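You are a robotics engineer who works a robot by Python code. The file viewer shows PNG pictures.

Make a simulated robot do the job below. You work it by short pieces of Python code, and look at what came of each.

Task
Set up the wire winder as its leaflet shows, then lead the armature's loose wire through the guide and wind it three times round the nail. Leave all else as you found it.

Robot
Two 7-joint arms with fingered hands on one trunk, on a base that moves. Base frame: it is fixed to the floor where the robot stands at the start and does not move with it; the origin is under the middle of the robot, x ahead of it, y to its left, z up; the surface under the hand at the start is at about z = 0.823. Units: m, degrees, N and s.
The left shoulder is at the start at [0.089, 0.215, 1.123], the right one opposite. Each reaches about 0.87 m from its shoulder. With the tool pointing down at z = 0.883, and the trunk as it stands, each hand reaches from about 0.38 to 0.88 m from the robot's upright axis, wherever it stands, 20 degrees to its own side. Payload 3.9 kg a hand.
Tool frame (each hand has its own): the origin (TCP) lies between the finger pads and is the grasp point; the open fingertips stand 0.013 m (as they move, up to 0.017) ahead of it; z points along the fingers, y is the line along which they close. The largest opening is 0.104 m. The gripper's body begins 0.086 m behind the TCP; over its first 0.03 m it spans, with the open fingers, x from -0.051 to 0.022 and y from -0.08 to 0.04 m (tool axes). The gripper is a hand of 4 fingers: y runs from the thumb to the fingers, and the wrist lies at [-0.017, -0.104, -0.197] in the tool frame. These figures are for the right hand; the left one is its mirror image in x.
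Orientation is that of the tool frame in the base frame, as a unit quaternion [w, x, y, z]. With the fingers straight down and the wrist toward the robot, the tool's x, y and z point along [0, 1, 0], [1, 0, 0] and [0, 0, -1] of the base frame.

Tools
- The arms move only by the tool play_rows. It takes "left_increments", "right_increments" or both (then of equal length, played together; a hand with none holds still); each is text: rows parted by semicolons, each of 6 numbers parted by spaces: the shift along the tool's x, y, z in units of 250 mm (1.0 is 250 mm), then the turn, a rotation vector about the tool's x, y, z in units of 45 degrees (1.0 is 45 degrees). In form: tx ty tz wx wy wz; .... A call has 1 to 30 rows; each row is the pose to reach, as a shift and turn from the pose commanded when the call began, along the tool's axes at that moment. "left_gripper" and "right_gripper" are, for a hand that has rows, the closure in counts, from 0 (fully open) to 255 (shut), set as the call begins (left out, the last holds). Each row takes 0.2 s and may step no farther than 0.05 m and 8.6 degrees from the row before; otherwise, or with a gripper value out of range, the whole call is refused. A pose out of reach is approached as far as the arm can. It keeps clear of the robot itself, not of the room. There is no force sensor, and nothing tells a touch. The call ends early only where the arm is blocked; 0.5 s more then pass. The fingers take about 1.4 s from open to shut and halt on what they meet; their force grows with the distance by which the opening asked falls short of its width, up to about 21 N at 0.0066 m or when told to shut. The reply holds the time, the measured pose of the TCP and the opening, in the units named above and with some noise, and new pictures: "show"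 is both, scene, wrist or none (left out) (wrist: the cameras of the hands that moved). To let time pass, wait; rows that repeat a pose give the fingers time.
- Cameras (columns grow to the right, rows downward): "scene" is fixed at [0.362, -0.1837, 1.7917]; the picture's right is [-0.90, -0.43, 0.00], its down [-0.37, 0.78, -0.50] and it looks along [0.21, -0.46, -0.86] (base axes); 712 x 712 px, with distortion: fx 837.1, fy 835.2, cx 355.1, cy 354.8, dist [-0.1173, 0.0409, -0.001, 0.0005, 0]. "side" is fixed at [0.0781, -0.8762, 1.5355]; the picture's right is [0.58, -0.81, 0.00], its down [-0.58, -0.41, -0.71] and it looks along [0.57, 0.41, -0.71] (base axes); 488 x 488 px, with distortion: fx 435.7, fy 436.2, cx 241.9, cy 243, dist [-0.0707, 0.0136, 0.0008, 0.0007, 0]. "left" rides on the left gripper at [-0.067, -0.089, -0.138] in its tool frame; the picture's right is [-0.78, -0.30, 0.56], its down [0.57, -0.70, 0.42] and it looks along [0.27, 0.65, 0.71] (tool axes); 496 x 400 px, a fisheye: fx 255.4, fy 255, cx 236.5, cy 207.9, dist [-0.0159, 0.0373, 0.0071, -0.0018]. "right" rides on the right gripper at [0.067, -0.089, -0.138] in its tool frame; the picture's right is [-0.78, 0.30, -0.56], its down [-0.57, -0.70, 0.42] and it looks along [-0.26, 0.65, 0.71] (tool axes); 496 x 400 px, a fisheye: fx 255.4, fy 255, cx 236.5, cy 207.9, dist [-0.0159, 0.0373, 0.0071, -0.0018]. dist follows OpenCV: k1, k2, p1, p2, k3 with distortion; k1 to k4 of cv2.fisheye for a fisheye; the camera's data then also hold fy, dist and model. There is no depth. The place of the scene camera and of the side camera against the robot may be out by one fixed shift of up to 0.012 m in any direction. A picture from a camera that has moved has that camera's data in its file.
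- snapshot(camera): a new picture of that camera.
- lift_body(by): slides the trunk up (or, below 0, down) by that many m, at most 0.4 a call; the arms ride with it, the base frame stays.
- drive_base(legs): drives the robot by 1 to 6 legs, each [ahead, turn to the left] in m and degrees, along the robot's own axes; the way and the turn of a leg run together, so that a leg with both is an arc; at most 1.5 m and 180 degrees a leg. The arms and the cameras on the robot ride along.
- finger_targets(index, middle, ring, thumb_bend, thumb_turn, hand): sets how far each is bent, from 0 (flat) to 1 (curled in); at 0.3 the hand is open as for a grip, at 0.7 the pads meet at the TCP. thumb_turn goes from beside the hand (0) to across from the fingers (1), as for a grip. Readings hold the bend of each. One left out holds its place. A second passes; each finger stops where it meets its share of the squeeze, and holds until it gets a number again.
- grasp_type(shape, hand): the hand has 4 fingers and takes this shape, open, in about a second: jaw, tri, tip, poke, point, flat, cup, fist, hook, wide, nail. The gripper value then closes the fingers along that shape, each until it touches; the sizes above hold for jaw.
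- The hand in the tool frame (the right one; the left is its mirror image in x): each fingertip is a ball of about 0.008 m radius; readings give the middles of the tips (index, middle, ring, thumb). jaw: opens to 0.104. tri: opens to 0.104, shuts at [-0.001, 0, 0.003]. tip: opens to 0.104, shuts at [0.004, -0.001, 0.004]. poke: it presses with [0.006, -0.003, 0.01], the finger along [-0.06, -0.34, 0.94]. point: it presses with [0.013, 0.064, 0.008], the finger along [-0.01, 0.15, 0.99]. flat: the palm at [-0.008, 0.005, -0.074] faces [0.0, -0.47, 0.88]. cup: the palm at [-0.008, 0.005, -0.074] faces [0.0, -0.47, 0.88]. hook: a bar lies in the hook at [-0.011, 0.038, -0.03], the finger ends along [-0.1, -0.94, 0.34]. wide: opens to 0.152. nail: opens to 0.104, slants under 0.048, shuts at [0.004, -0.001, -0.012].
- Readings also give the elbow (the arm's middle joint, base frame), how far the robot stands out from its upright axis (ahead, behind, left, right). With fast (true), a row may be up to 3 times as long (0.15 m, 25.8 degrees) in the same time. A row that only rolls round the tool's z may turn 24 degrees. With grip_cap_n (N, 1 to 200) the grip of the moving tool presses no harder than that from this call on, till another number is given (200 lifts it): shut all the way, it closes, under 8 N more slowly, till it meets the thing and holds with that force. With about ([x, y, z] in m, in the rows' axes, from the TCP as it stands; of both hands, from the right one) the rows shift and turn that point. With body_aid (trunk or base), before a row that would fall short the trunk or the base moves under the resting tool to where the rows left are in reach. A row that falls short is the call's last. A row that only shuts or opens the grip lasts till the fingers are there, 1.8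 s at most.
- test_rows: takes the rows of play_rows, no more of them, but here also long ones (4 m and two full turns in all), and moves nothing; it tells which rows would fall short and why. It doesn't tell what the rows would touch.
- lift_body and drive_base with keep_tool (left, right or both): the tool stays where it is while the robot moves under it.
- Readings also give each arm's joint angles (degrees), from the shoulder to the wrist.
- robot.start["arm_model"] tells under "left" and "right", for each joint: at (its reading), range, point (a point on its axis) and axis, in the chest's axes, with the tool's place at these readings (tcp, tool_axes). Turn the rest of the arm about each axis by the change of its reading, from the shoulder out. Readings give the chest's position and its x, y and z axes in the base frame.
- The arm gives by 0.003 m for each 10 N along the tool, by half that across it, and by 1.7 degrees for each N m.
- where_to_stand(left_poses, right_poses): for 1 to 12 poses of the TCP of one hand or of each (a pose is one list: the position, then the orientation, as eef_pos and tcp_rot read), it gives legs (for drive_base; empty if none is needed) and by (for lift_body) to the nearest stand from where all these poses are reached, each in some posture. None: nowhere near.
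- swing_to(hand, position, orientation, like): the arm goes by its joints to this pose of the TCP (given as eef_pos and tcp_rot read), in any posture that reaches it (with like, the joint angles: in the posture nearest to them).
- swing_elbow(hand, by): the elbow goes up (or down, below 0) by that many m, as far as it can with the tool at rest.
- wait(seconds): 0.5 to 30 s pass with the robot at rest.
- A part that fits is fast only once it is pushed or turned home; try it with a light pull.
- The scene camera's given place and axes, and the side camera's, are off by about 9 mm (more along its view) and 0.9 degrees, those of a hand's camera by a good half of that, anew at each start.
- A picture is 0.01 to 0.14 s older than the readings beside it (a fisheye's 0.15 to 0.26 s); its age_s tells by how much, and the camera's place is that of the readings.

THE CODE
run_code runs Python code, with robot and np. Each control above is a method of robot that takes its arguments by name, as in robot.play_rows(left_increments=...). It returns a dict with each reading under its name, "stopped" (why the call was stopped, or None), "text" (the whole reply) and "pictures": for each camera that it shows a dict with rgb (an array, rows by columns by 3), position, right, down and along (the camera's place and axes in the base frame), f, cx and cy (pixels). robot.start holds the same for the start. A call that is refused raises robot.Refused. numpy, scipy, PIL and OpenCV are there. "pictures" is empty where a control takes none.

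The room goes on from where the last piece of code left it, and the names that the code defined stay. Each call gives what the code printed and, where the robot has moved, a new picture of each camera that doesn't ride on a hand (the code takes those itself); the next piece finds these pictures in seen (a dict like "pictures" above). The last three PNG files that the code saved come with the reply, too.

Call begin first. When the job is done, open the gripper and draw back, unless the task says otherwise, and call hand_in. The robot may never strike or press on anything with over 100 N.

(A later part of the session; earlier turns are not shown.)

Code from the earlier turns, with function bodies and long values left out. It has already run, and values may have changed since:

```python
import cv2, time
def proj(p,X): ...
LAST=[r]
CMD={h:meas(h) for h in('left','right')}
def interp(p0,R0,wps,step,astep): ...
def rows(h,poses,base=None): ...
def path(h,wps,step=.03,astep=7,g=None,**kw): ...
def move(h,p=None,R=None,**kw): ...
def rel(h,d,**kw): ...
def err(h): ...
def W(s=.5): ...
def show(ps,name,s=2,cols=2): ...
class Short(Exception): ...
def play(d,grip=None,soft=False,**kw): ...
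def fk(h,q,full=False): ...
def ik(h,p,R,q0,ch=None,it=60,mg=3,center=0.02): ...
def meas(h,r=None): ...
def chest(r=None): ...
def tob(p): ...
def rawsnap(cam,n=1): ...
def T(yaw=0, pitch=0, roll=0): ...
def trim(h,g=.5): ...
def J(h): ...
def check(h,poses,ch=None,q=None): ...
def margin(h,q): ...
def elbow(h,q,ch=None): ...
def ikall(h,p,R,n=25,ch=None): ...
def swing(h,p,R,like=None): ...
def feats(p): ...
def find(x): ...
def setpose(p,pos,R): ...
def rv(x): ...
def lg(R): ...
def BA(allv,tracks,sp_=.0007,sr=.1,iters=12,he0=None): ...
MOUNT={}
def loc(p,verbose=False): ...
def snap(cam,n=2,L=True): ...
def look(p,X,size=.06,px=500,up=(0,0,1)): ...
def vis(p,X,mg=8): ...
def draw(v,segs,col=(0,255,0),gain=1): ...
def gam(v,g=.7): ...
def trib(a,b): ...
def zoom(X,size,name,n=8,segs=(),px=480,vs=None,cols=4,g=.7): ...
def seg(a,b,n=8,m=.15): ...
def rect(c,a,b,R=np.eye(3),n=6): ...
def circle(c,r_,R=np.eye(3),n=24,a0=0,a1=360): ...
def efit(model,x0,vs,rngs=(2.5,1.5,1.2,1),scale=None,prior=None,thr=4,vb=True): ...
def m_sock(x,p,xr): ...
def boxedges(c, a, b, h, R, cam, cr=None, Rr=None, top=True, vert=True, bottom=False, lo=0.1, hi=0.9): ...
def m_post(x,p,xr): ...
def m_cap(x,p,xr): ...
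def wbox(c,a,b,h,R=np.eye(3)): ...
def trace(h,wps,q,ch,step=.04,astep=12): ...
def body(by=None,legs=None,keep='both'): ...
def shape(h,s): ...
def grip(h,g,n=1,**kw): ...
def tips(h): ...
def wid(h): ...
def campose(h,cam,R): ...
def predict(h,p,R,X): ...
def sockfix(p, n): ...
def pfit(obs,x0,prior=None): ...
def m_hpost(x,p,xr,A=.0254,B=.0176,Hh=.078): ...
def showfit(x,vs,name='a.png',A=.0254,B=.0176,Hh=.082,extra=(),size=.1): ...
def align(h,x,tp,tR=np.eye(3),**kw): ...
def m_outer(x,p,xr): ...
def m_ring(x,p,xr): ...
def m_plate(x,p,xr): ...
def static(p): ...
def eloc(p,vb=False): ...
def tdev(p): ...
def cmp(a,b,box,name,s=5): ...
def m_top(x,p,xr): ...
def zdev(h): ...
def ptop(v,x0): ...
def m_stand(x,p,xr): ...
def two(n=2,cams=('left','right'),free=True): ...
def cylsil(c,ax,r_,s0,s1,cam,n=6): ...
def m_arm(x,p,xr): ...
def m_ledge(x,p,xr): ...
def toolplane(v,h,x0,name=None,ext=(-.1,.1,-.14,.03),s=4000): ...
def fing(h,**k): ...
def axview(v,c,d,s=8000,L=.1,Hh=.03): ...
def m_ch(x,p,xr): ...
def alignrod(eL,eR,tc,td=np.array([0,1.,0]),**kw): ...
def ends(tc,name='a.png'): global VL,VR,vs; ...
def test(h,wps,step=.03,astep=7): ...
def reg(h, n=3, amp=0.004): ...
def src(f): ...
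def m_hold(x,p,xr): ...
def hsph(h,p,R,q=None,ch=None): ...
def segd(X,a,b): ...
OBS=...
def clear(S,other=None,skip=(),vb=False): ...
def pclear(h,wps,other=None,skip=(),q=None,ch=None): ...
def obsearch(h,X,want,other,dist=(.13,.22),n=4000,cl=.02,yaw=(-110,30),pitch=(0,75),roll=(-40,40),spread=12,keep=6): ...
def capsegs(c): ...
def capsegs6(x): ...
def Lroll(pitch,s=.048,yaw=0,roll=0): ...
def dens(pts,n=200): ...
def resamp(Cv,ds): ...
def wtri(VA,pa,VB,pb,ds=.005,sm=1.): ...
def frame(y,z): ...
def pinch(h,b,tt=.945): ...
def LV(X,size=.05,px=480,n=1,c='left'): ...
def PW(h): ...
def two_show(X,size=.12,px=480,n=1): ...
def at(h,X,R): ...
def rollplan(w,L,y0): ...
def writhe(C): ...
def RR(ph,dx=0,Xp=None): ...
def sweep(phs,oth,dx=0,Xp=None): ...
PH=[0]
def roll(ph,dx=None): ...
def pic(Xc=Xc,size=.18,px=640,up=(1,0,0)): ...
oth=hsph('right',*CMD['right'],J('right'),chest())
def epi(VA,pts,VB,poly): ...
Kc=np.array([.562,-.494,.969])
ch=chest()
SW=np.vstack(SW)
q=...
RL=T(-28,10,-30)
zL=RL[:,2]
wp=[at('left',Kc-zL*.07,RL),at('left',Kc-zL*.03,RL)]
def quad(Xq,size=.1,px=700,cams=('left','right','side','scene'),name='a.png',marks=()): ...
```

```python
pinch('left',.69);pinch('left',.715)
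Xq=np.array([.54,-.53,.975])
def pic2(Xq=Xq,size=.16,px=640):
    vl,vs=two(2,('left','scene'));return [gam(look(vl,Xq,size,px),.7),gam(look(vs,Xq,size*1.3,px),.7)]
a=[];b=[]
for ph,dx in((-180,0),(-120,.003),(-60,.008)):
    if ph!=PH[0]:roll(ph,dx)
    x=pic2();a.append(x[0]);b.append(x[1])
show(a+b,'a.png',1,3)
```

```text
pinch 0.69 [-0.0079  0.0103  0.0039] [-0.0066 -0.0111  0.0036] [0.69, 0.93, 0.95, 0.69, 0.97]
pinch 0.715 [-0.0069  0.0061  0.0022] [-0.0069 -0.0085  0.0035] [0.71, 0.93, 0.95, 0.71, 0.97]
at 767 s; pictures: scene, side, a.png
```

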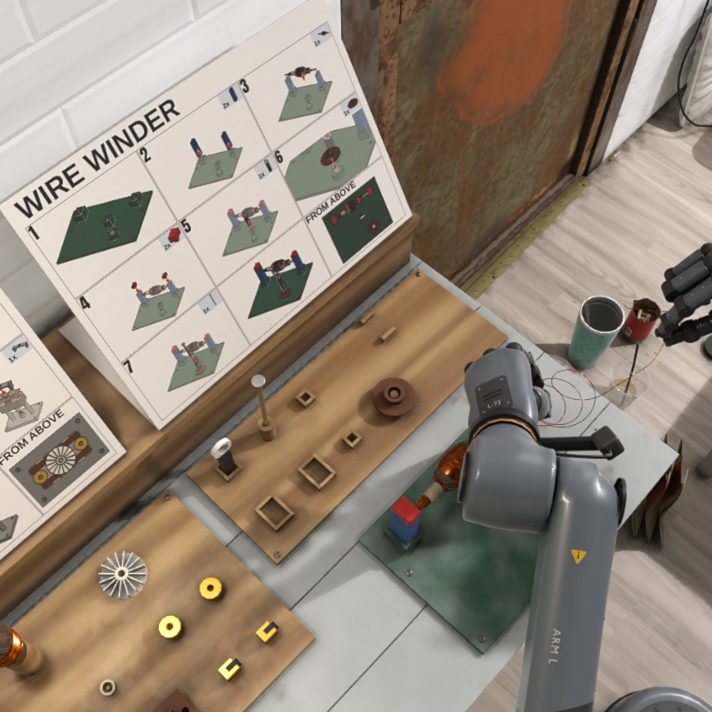

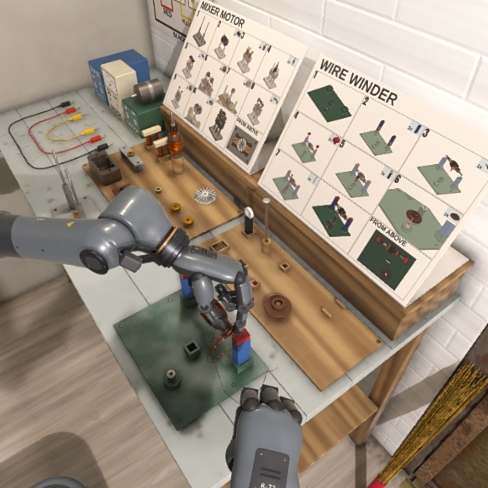

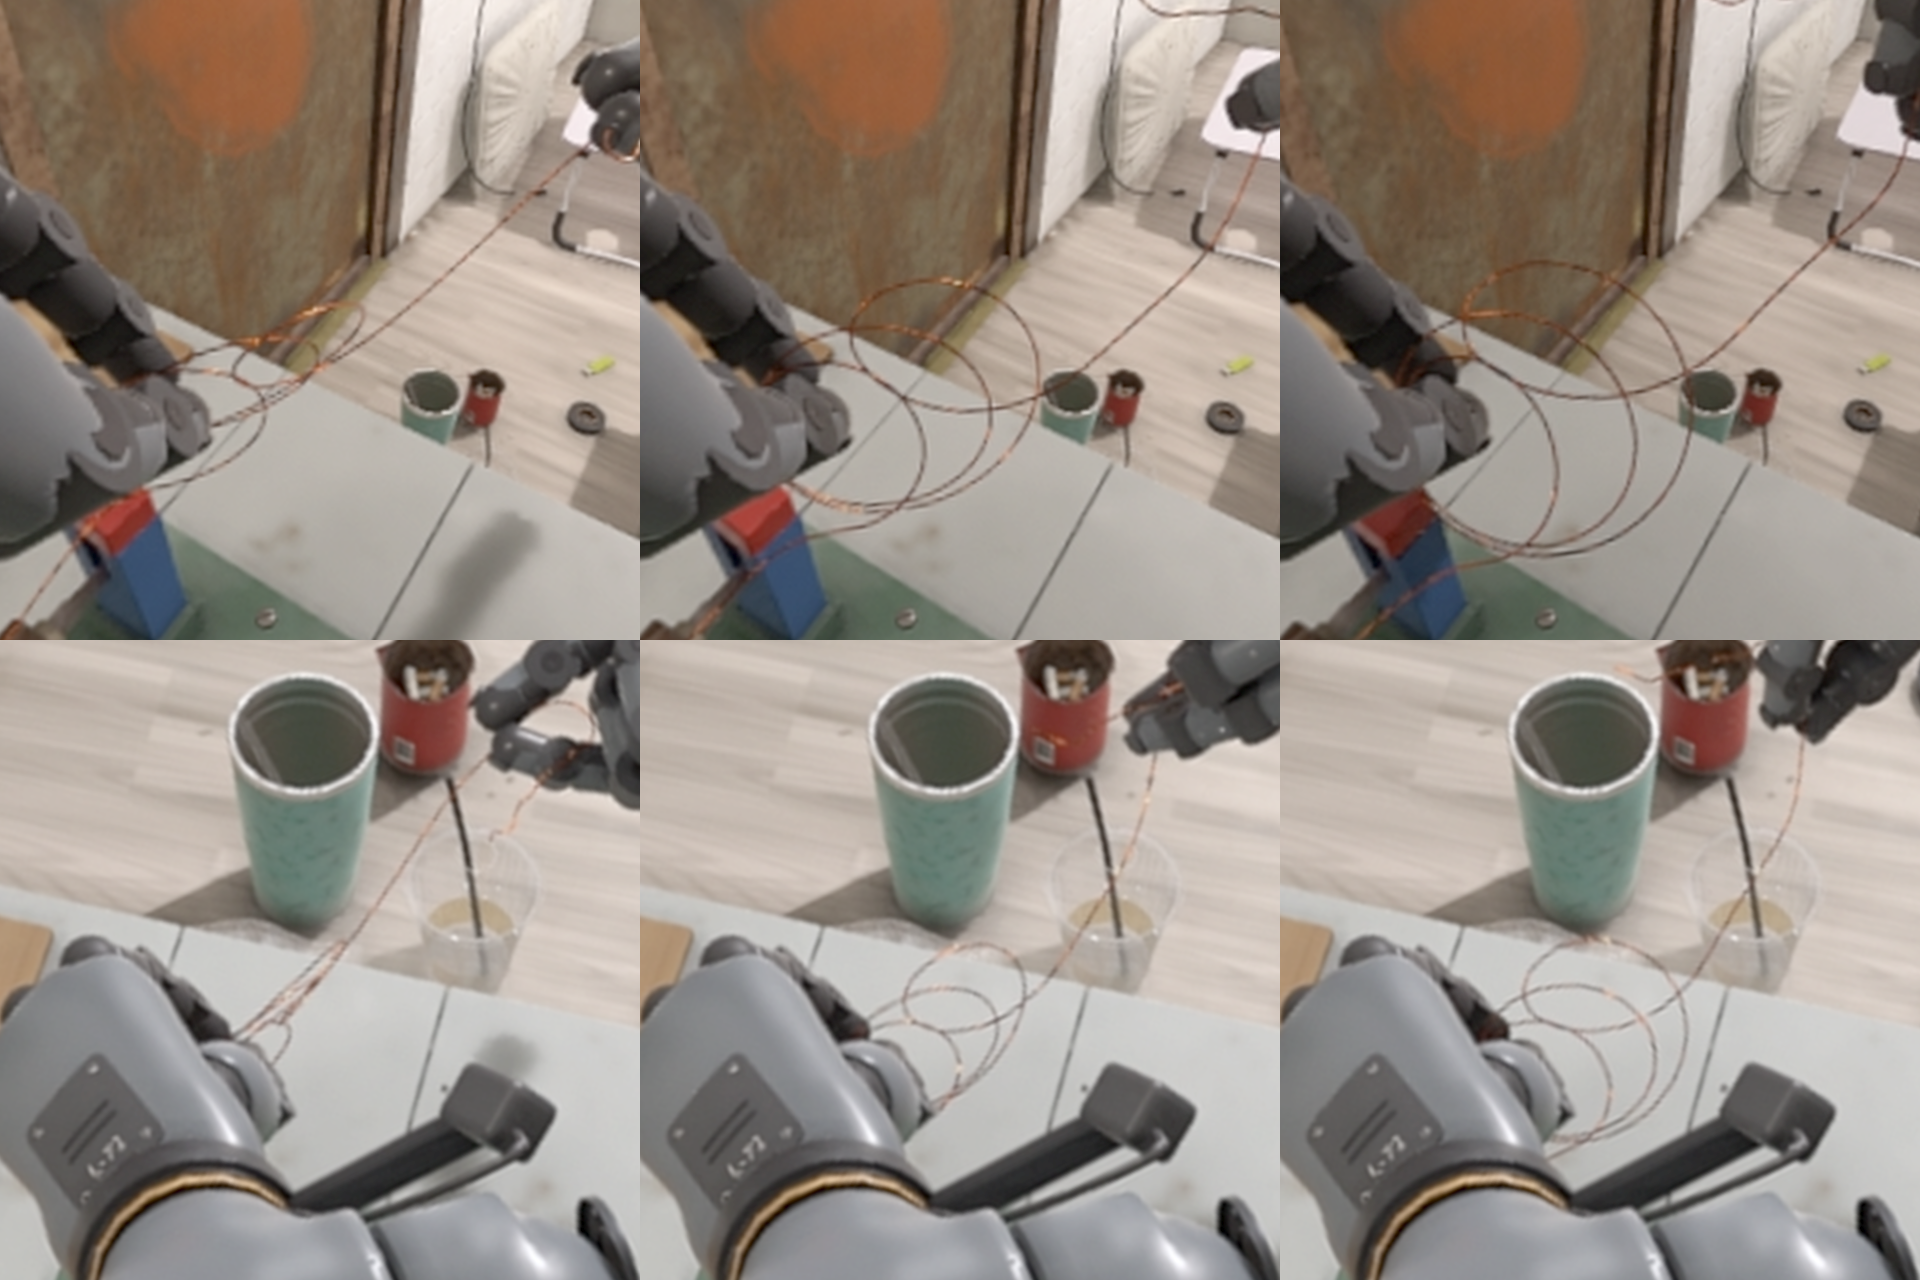

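```python
a=[];b=[]
for ph,dx in((-15,.014),(30,.02),(75,.026)):
    roll(ph,dx)
    x=pic2();a.append(x[0]);b.append(x[1])
show(a+b,'a.png',1,3)
```

```text
at 775 s; pictures: scene, side, a.png
```

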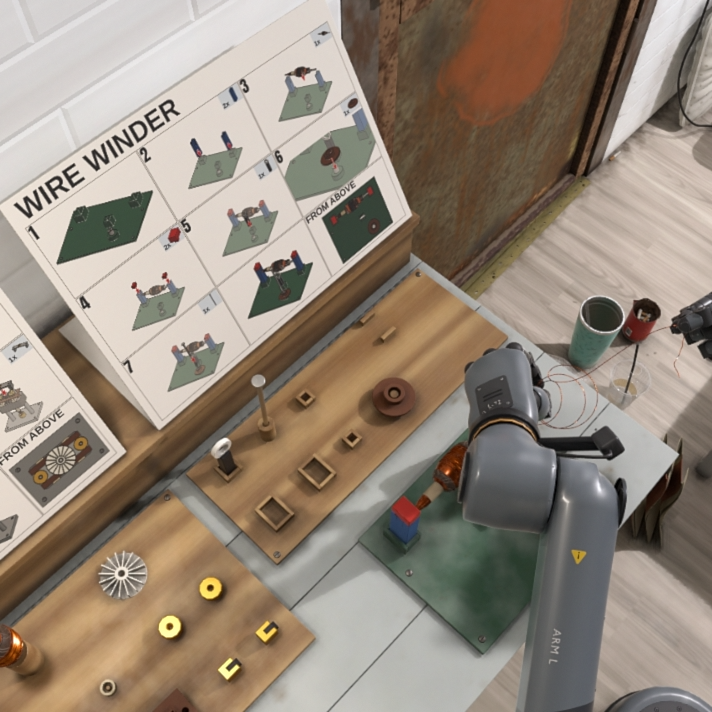

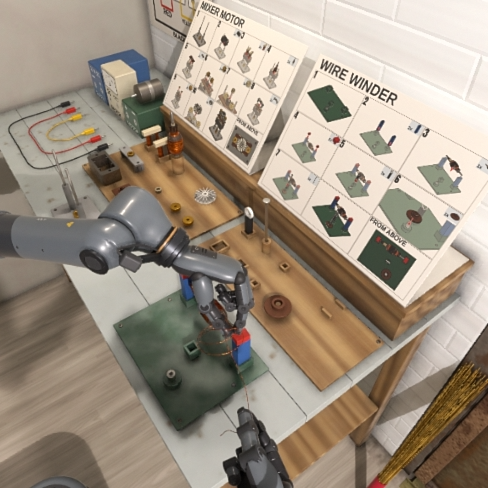

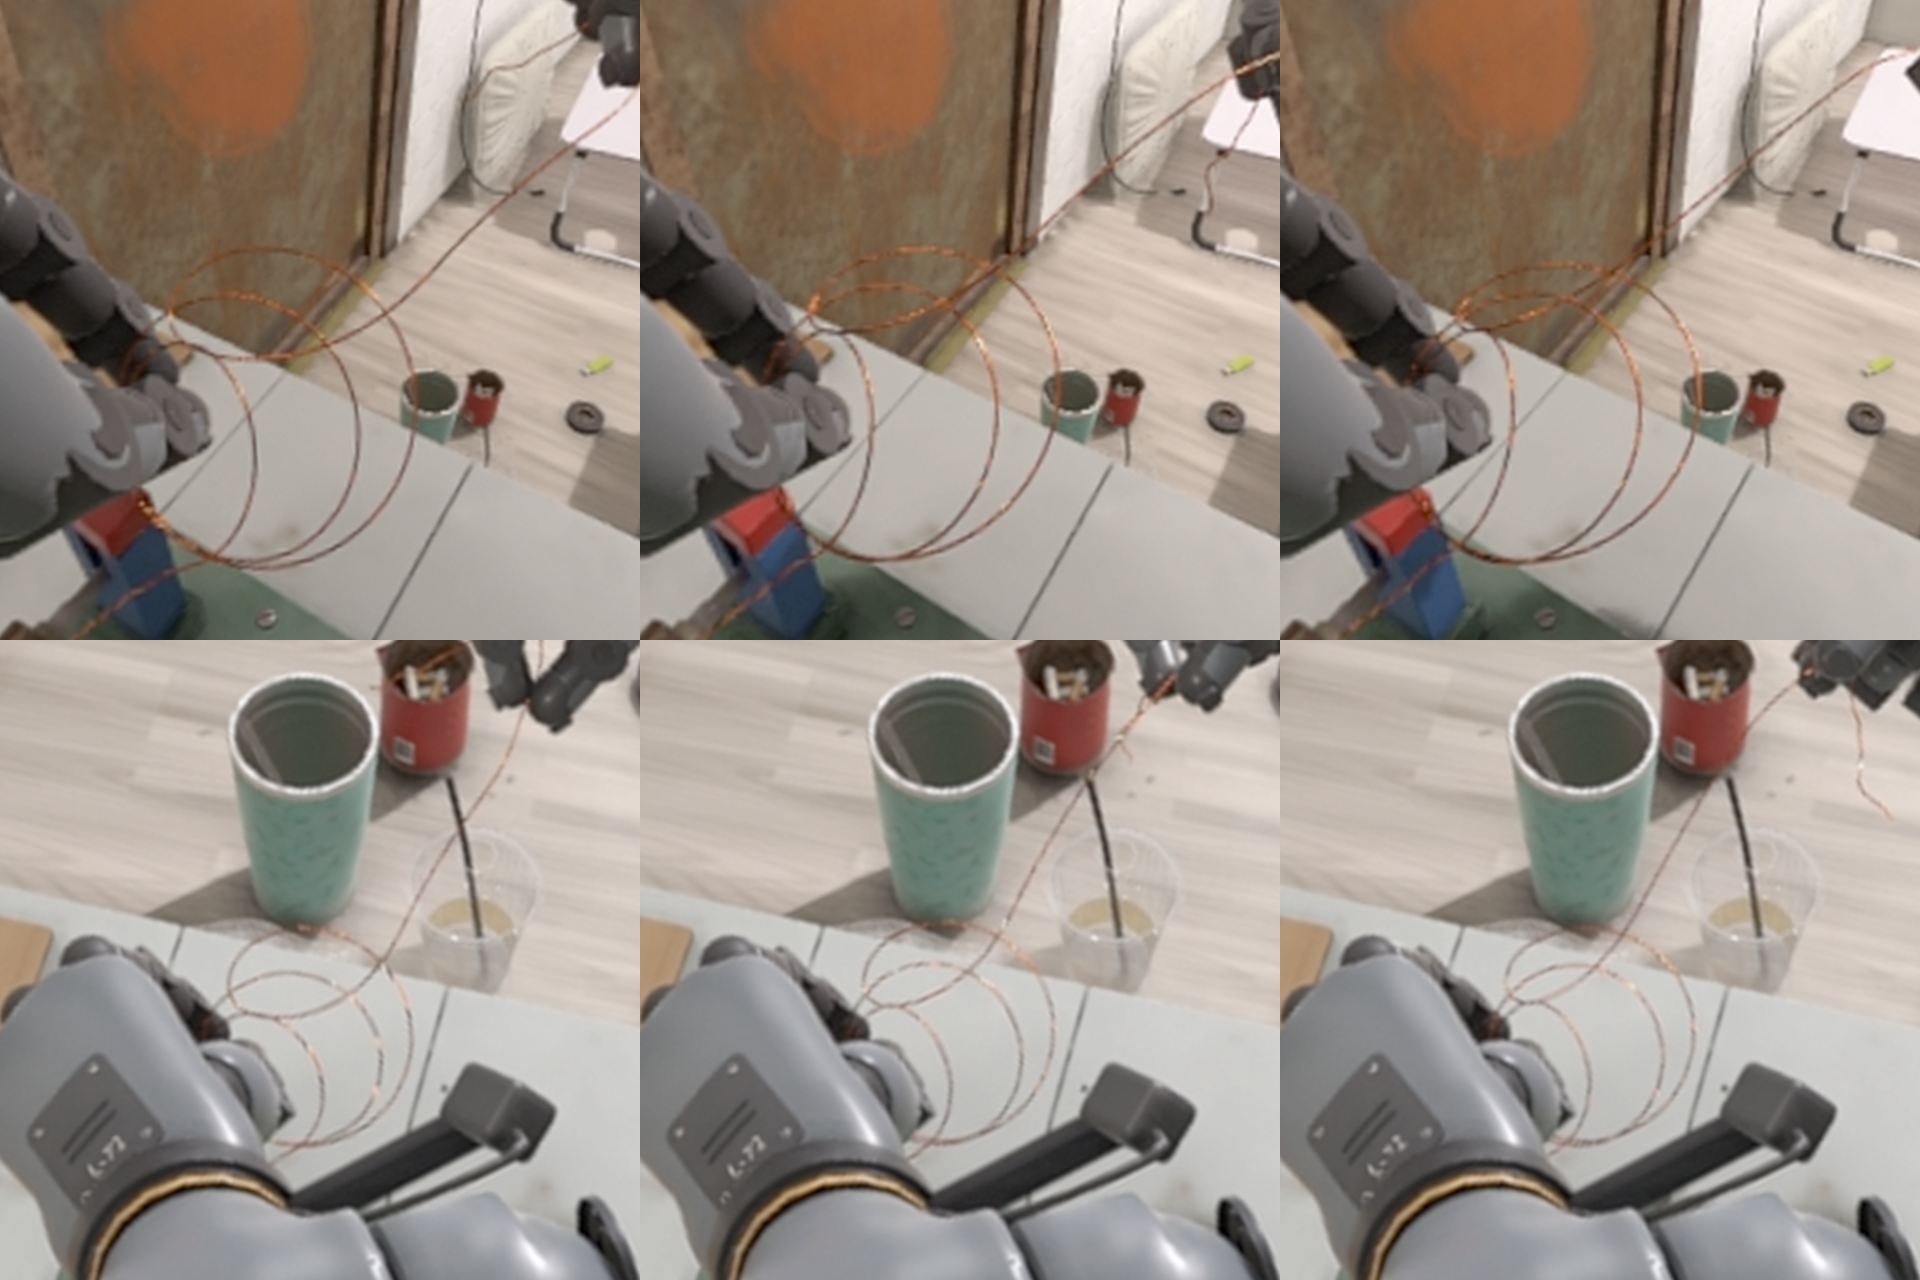

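```python
a=[];b=[]
for ph,dx in((110,.034),(135,.044),(160,.056)):
    roll(ph,dx)
    x=pic2();a.append(x[0]);b.append(x[1])
show(a+b,'a.png',1,3);print(J('right'))
```

```text
[-17.4, 63.4, 13.4, 121.0, 128.0, -57.0, 172.3]
at 784 s; pictures: scene, side, a.png
```

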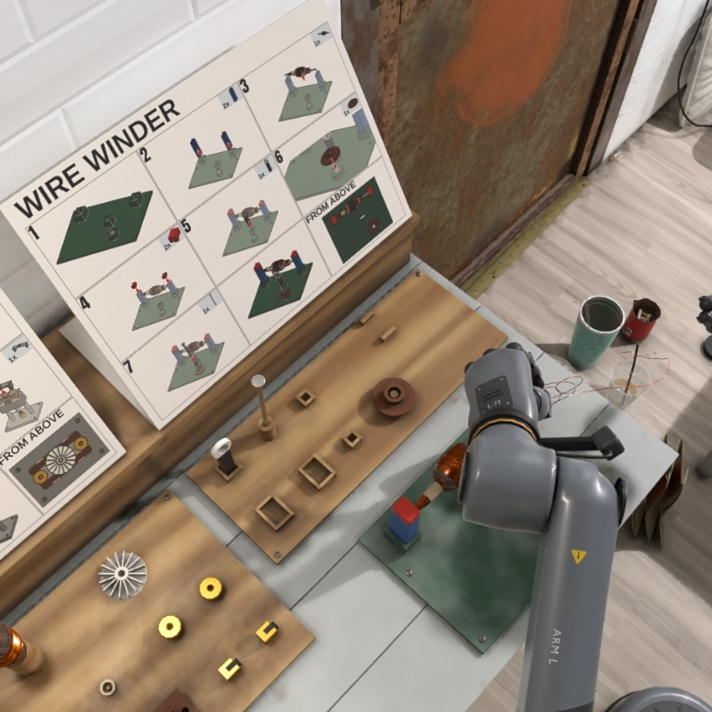

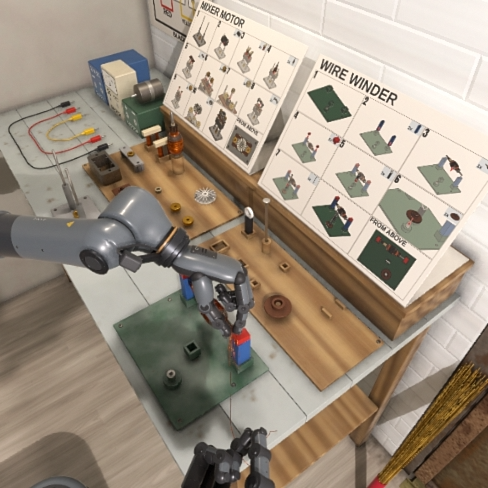

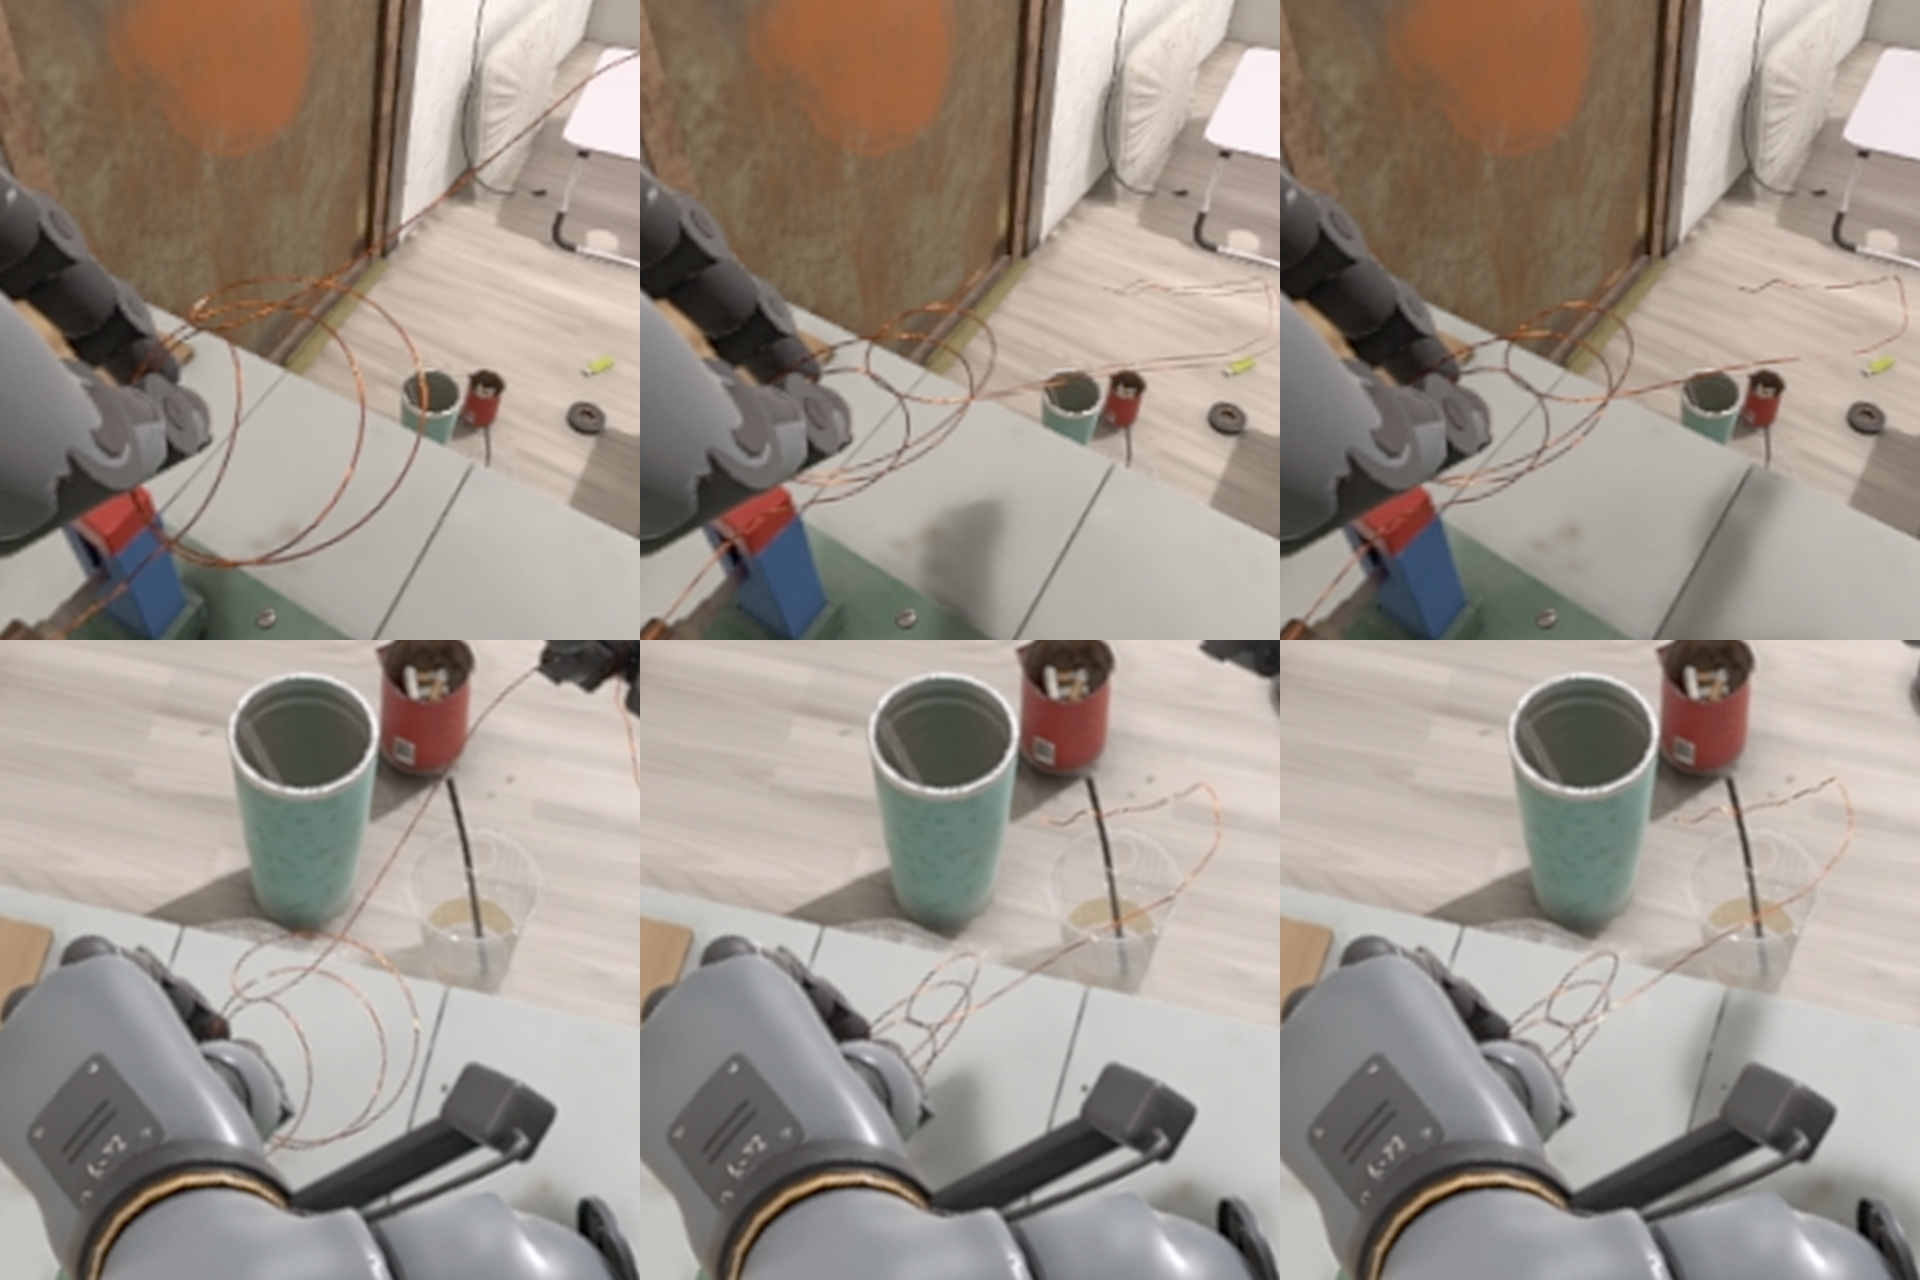

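```python
Xb=PW('right')+np.array([-.02,-.04,.04])
wp=[at('right',Xb,RR(a)[1]) for a in(160,120,80,40,0)]
ol=hsph('left',*CMD['left'],J('left'),chest())
print(pclear('right',wp,ol));path('right',wp)
shape('right','point');print(tips('right').round(4),J('right'))
Q=quad(np.array([.52,-.56,.96]),size=.2,px=900)
```

```text
(np.float64(0.102), 'coil', 'margin', 8, 'err', np.float64(0.0), array([-13.,  41.,  26., 124.,  94., -65.,  30.]))
[[ 0.0135  0.0648 -0.0012]
 [-0.0109 -0.0072 -0.0526]
 [-0.031  -0.0102 -0.0575]
 [ 0.0207  0.0315 -0.0267]] [-16.1, 46.2, 25.5, 124.2, 98.4, -59.6, 29.9]
at 791 s; pictures: scene, side, a.png
```

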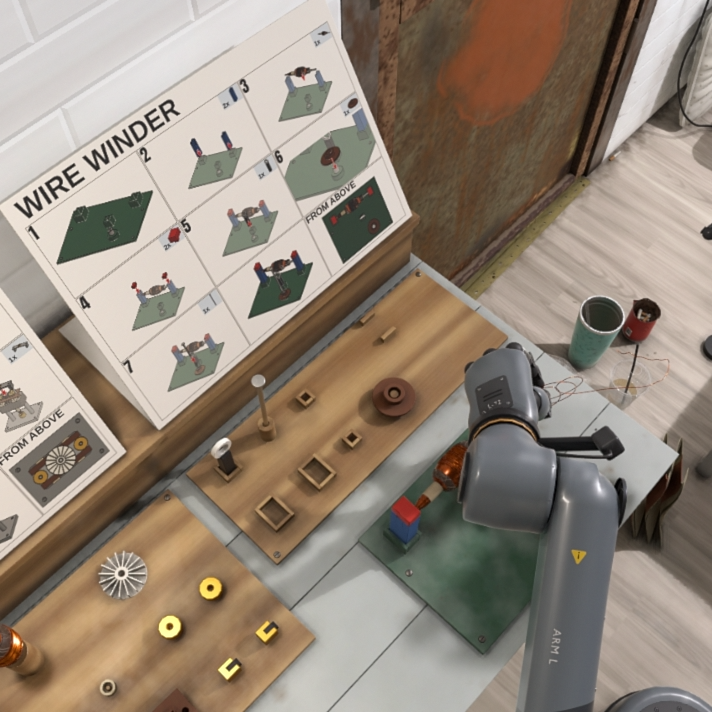

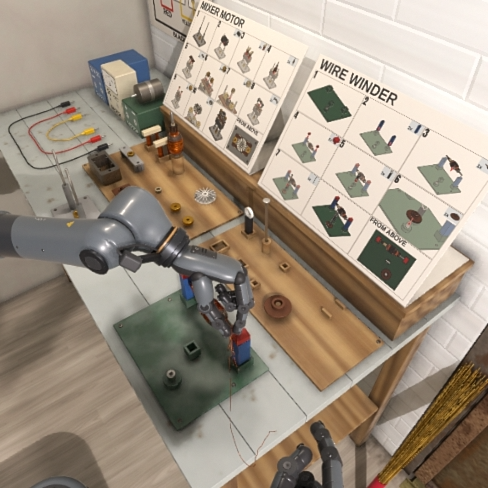

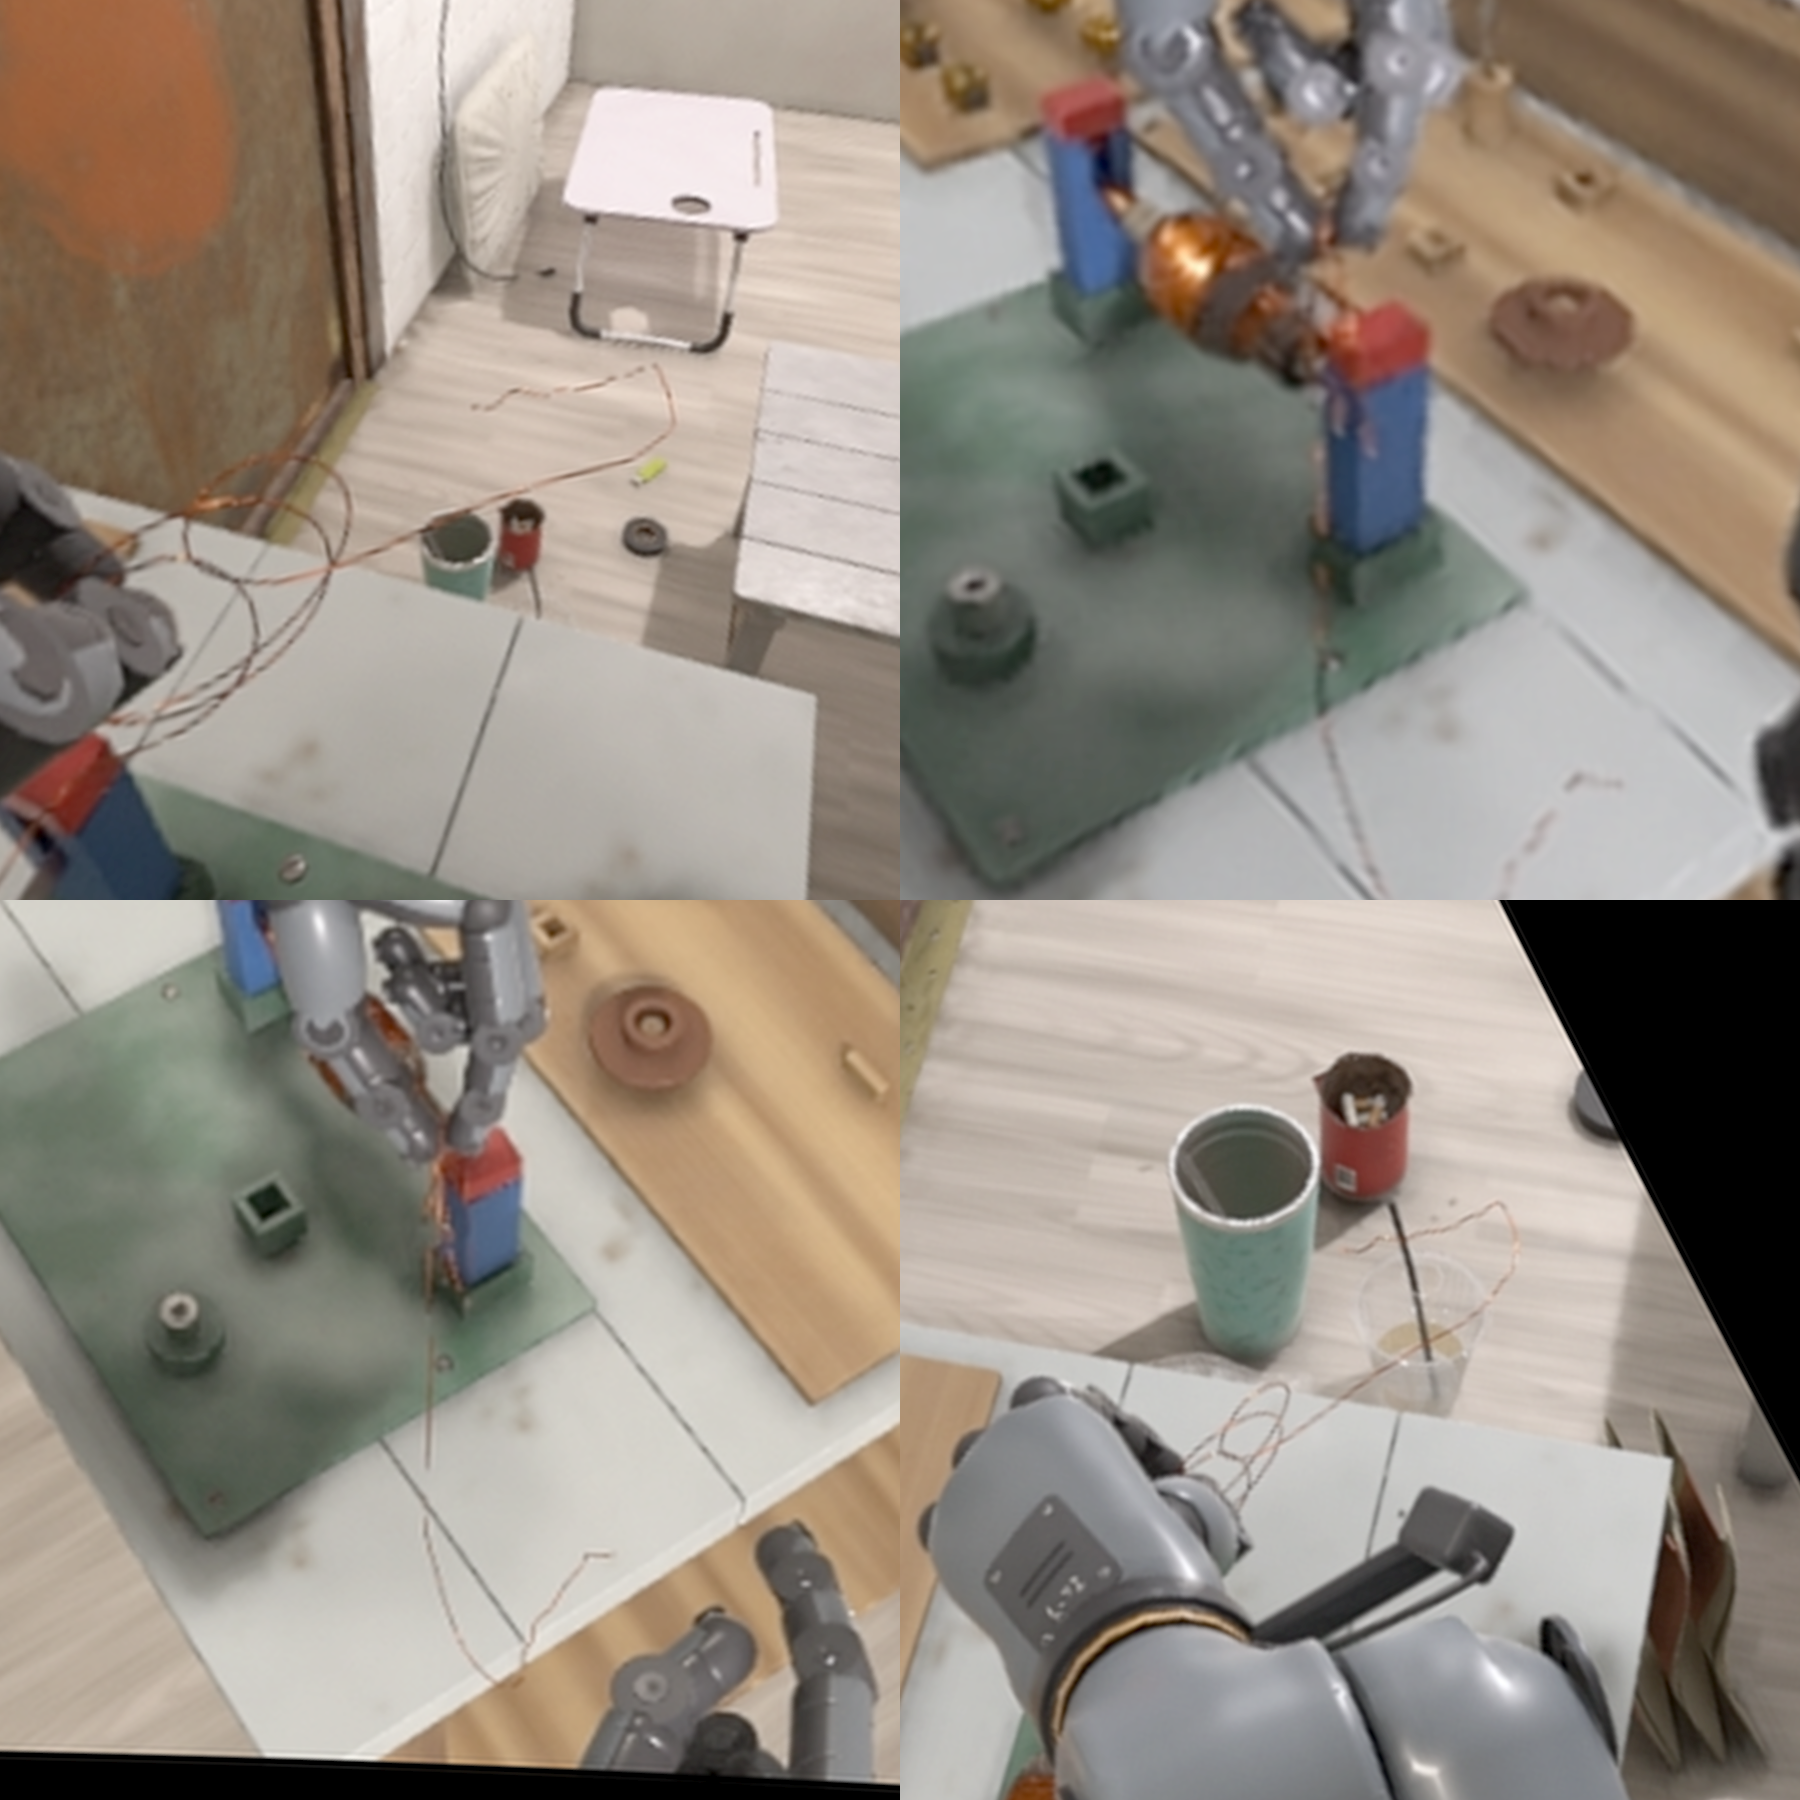

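```python
shape('right','tip');pinch('right',.66)
OBS['tail']=([.52,-.55,.96],[.46,-.63,.975],.02);OBS['tail2']=([.46,-.64,.98],[.52,-.62,.99],.02)
Xl=np.array([.53,-.53,.965])
A1=obsearch('right',Xl,(-.85,-.15,.45),ol,dist=(.10,.2),n=8000,yaw=(-30,110),pitch=(0,90),roll=(-70,50),keep=4,spread=18)
print()
A2=obsearch('right',Xl,(-.45,-.45,.75),ol,dist=(.10,.2),n=8000,yaw=(-30,110),pitch=(-20,90),roll=(-70,50),keep=4,spread=18)
```

```text
pinch 0.66 [0.0094 0.0289 0.0088] [ 0.0074 -0.015   0.0033] [0.48, 0.93, 0.95, 0.66, 0.97]
Traceback (most recent call last):
  File "code177", line 4, in <module>
    A1=obsearch('right',Xl,(-.85,-.15,.45),ol,dist=(.10,.2),n=8000,yaw=(-30,110),pitch=(0,90),roll=(-70,50),keep=4,spread=18)
  File "code89", line 39, in obsearch
    u=predict(h,p,R,X)
  File "code29", line 7, in predict
    q=setpose(dict(P[h]),p+R@MOUNT[h][0],R@MOUNT[h][1]);return proj(q,X)
                   ~^^^
TypeError: tuple indices must be integers or slices, not str
at 794 s; pictures: scene, side
```

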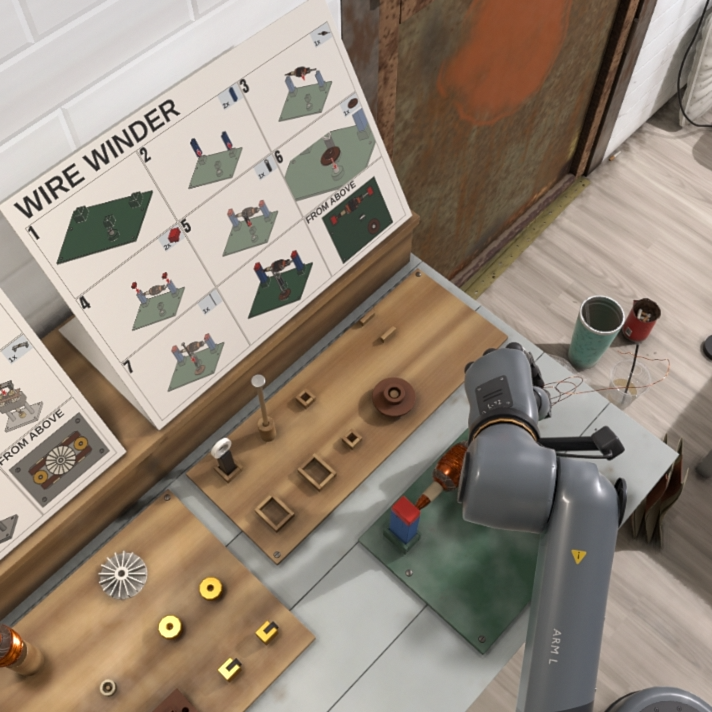

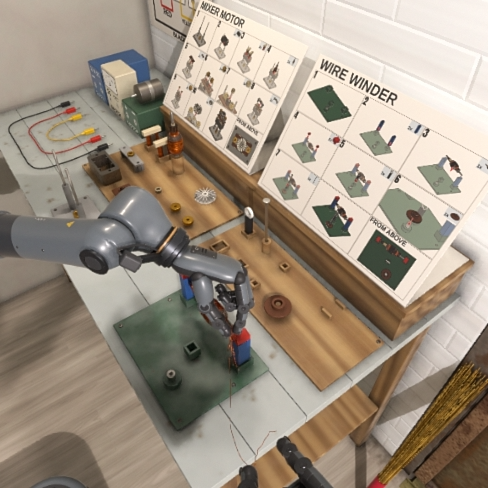

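```python
import types,dis
def gl(f):
    o=set()
    def rec(c):
        for i in dis.get_instructions(c):
            if i.opname=='LOAD_GLOBAL':o.add(i.argval)
        for k in c.co_consts:
            if isinstance(k,types.CodeType):rec(k)
    rec(f.__code__);return o
GG=globals();use={}
for n_,f_ in list(GG.items()):
    if isinstance(f_,types.FunctionType) and f_.__globals__ is GG:
        for g_ in gl(f_):
            if g_ in GG and not isinstance(GG[g_],(types.FunctionType,types.ModuleType,type)):use.setdefault(g_,[]).append(n_)
for g_,l_ in use.items():print(g_,type(GG[g_]).__name__,l_[:6])
CAMS={c_:snap(c_,1,L=False) for c_ in('left','right')}
def predict(h,p,R,X):
    q=setpose(dict(CAMS[h]),p+R@MOUNT[h][0],R@MOUNT[h][1]);return proj(q,X)
pinch('right',.66)
```

```text
MOUNT dict ['snap', 'campose', 'predict', 'two', 'eloc', 'tdev']
FIX dict ['snap']
HE dict ['snap']
LAST list ['meas', 'play', 'W', 'chest', 'rawsnap', 'J']
WB ndarray ['meas', 'chest', 'tob', 'swing']
CMD dict ['sync', 'rows', 'play', 'path', 'move', 'rel']
STD set ['play', 'swing', 'body']
robot Robot ['play', 'W', 'rawsnap', 'swing', 'body', 'shape']
AM dict ['fk', 'ik', 'margin', 'ikall']
RD ndarray ['T', 'f']
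rng Generator ['ikall', 'obsearch']
w ndarray ['RR']
X ndarray ['RR']
ax ndarray ['RR']
R0 ndarray ['RR']
MASK dict ['feats', 'vis', 'efit']
sift SIFT ['feats']
par dict ['find']
MP ndarray ['loc']
MD ndarray ['loc']
SC dict ['trib']
SD dict ['trib']
best int ['zoom']
P tuple ['predict']
G dict ['sockfix', 'static']
nomask ndarray ['two', 'ptop']
HIDE set ['static']
SC6 list ['eloc']
vs dict ['ends']
VL list ['ends']
VR list ['ends']
HS ndarray ['hsph']
OBS dict ['clear']
AX ndarray ['Lroll']
PP dict ['PW', 'at']
aT ndarray ['rollplan']
ANC ndarray ['rollplan']
DX list ['roll']
PH list ['roll']
pinch 0.66 [0.0094 0.0289 0.0079] [ 0.0074 -0.015   0.0033] [0.49, 0.93, 0.95, 0.66, 0.97]
at 795 s; pictures: scene, side
```

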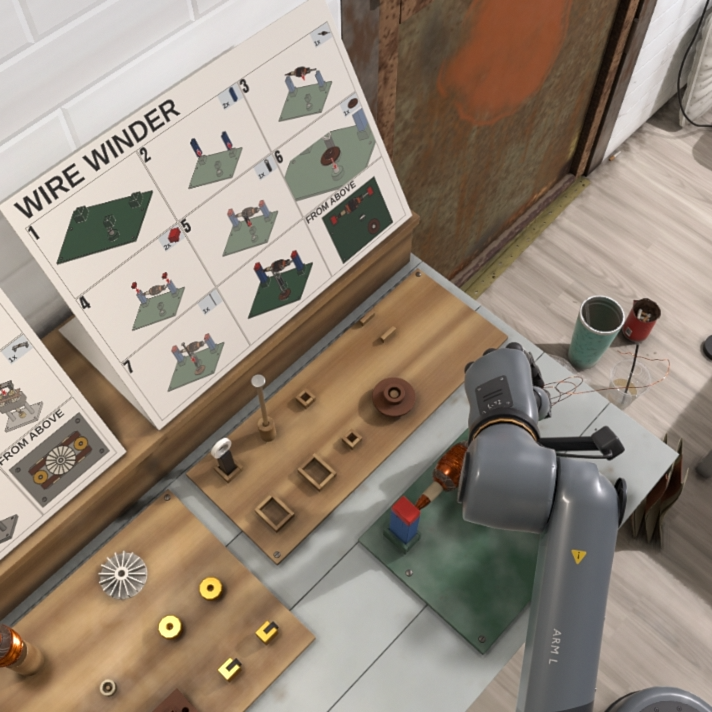

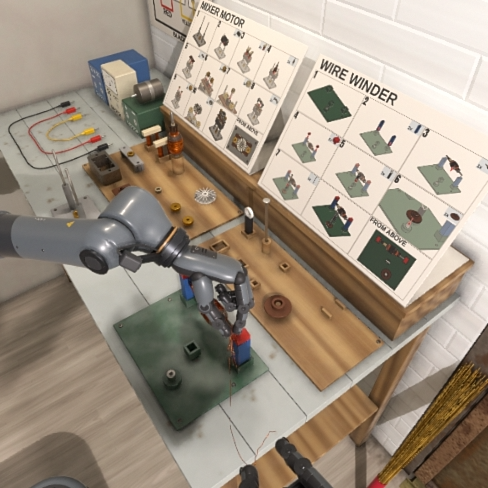

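```python
print(tips('right').round(4),LAST[0]['right_bend'])
vq=two(1,('right','side'))
shape('right','jaw');W(.5);print(tips('right').round(4),LAST[0]['right_bend'])
shape('right','tip');W(.5);print(tips('right').round(4),LAST[0]['right_bend'])
pinch('right',.66)
show([vq[0],gam(look(vq[1],CMD['right'][0],.2,496))],'a.png',1.6,2)
```

```text
[[ 0.0094  0.0289  0.0079]
 [-0.0116 -0.004  -0.047 ]
 [-0.0297 -0.0071 -0.0539]
 [ 0.0074 -0.015   0.0033]] [0.49, 0.93, 0.95, 0.66, 0.97]
[[ 0.0118  0.059   0.0024]
 [-0.0119  0.06    0.0045]
 [-0.0352  0.0602  0.0001]
 [ 0.0009 -0.06    0.0016]] [0.3, 0.3, 0.3, 0.34, 0.97]
[[ 0.0119  0.0574  0.0032]
 [-0.0109 -0.0029 -0.0463]
 [-0.03   -0.0064 -0.0545]
 [ 0.0009 -0.06    0.0016]] [0.32, 0.93, 0.95, 0.3, 0.97]
pinch 0.66 [0.0093 0.0201 0.0053] [ 0.0069 -0.0144  0.0033] [0.6, 0.93, 0.95, 0.66, 0.97]
at 799 s; pictures: scene, side, a.png
```

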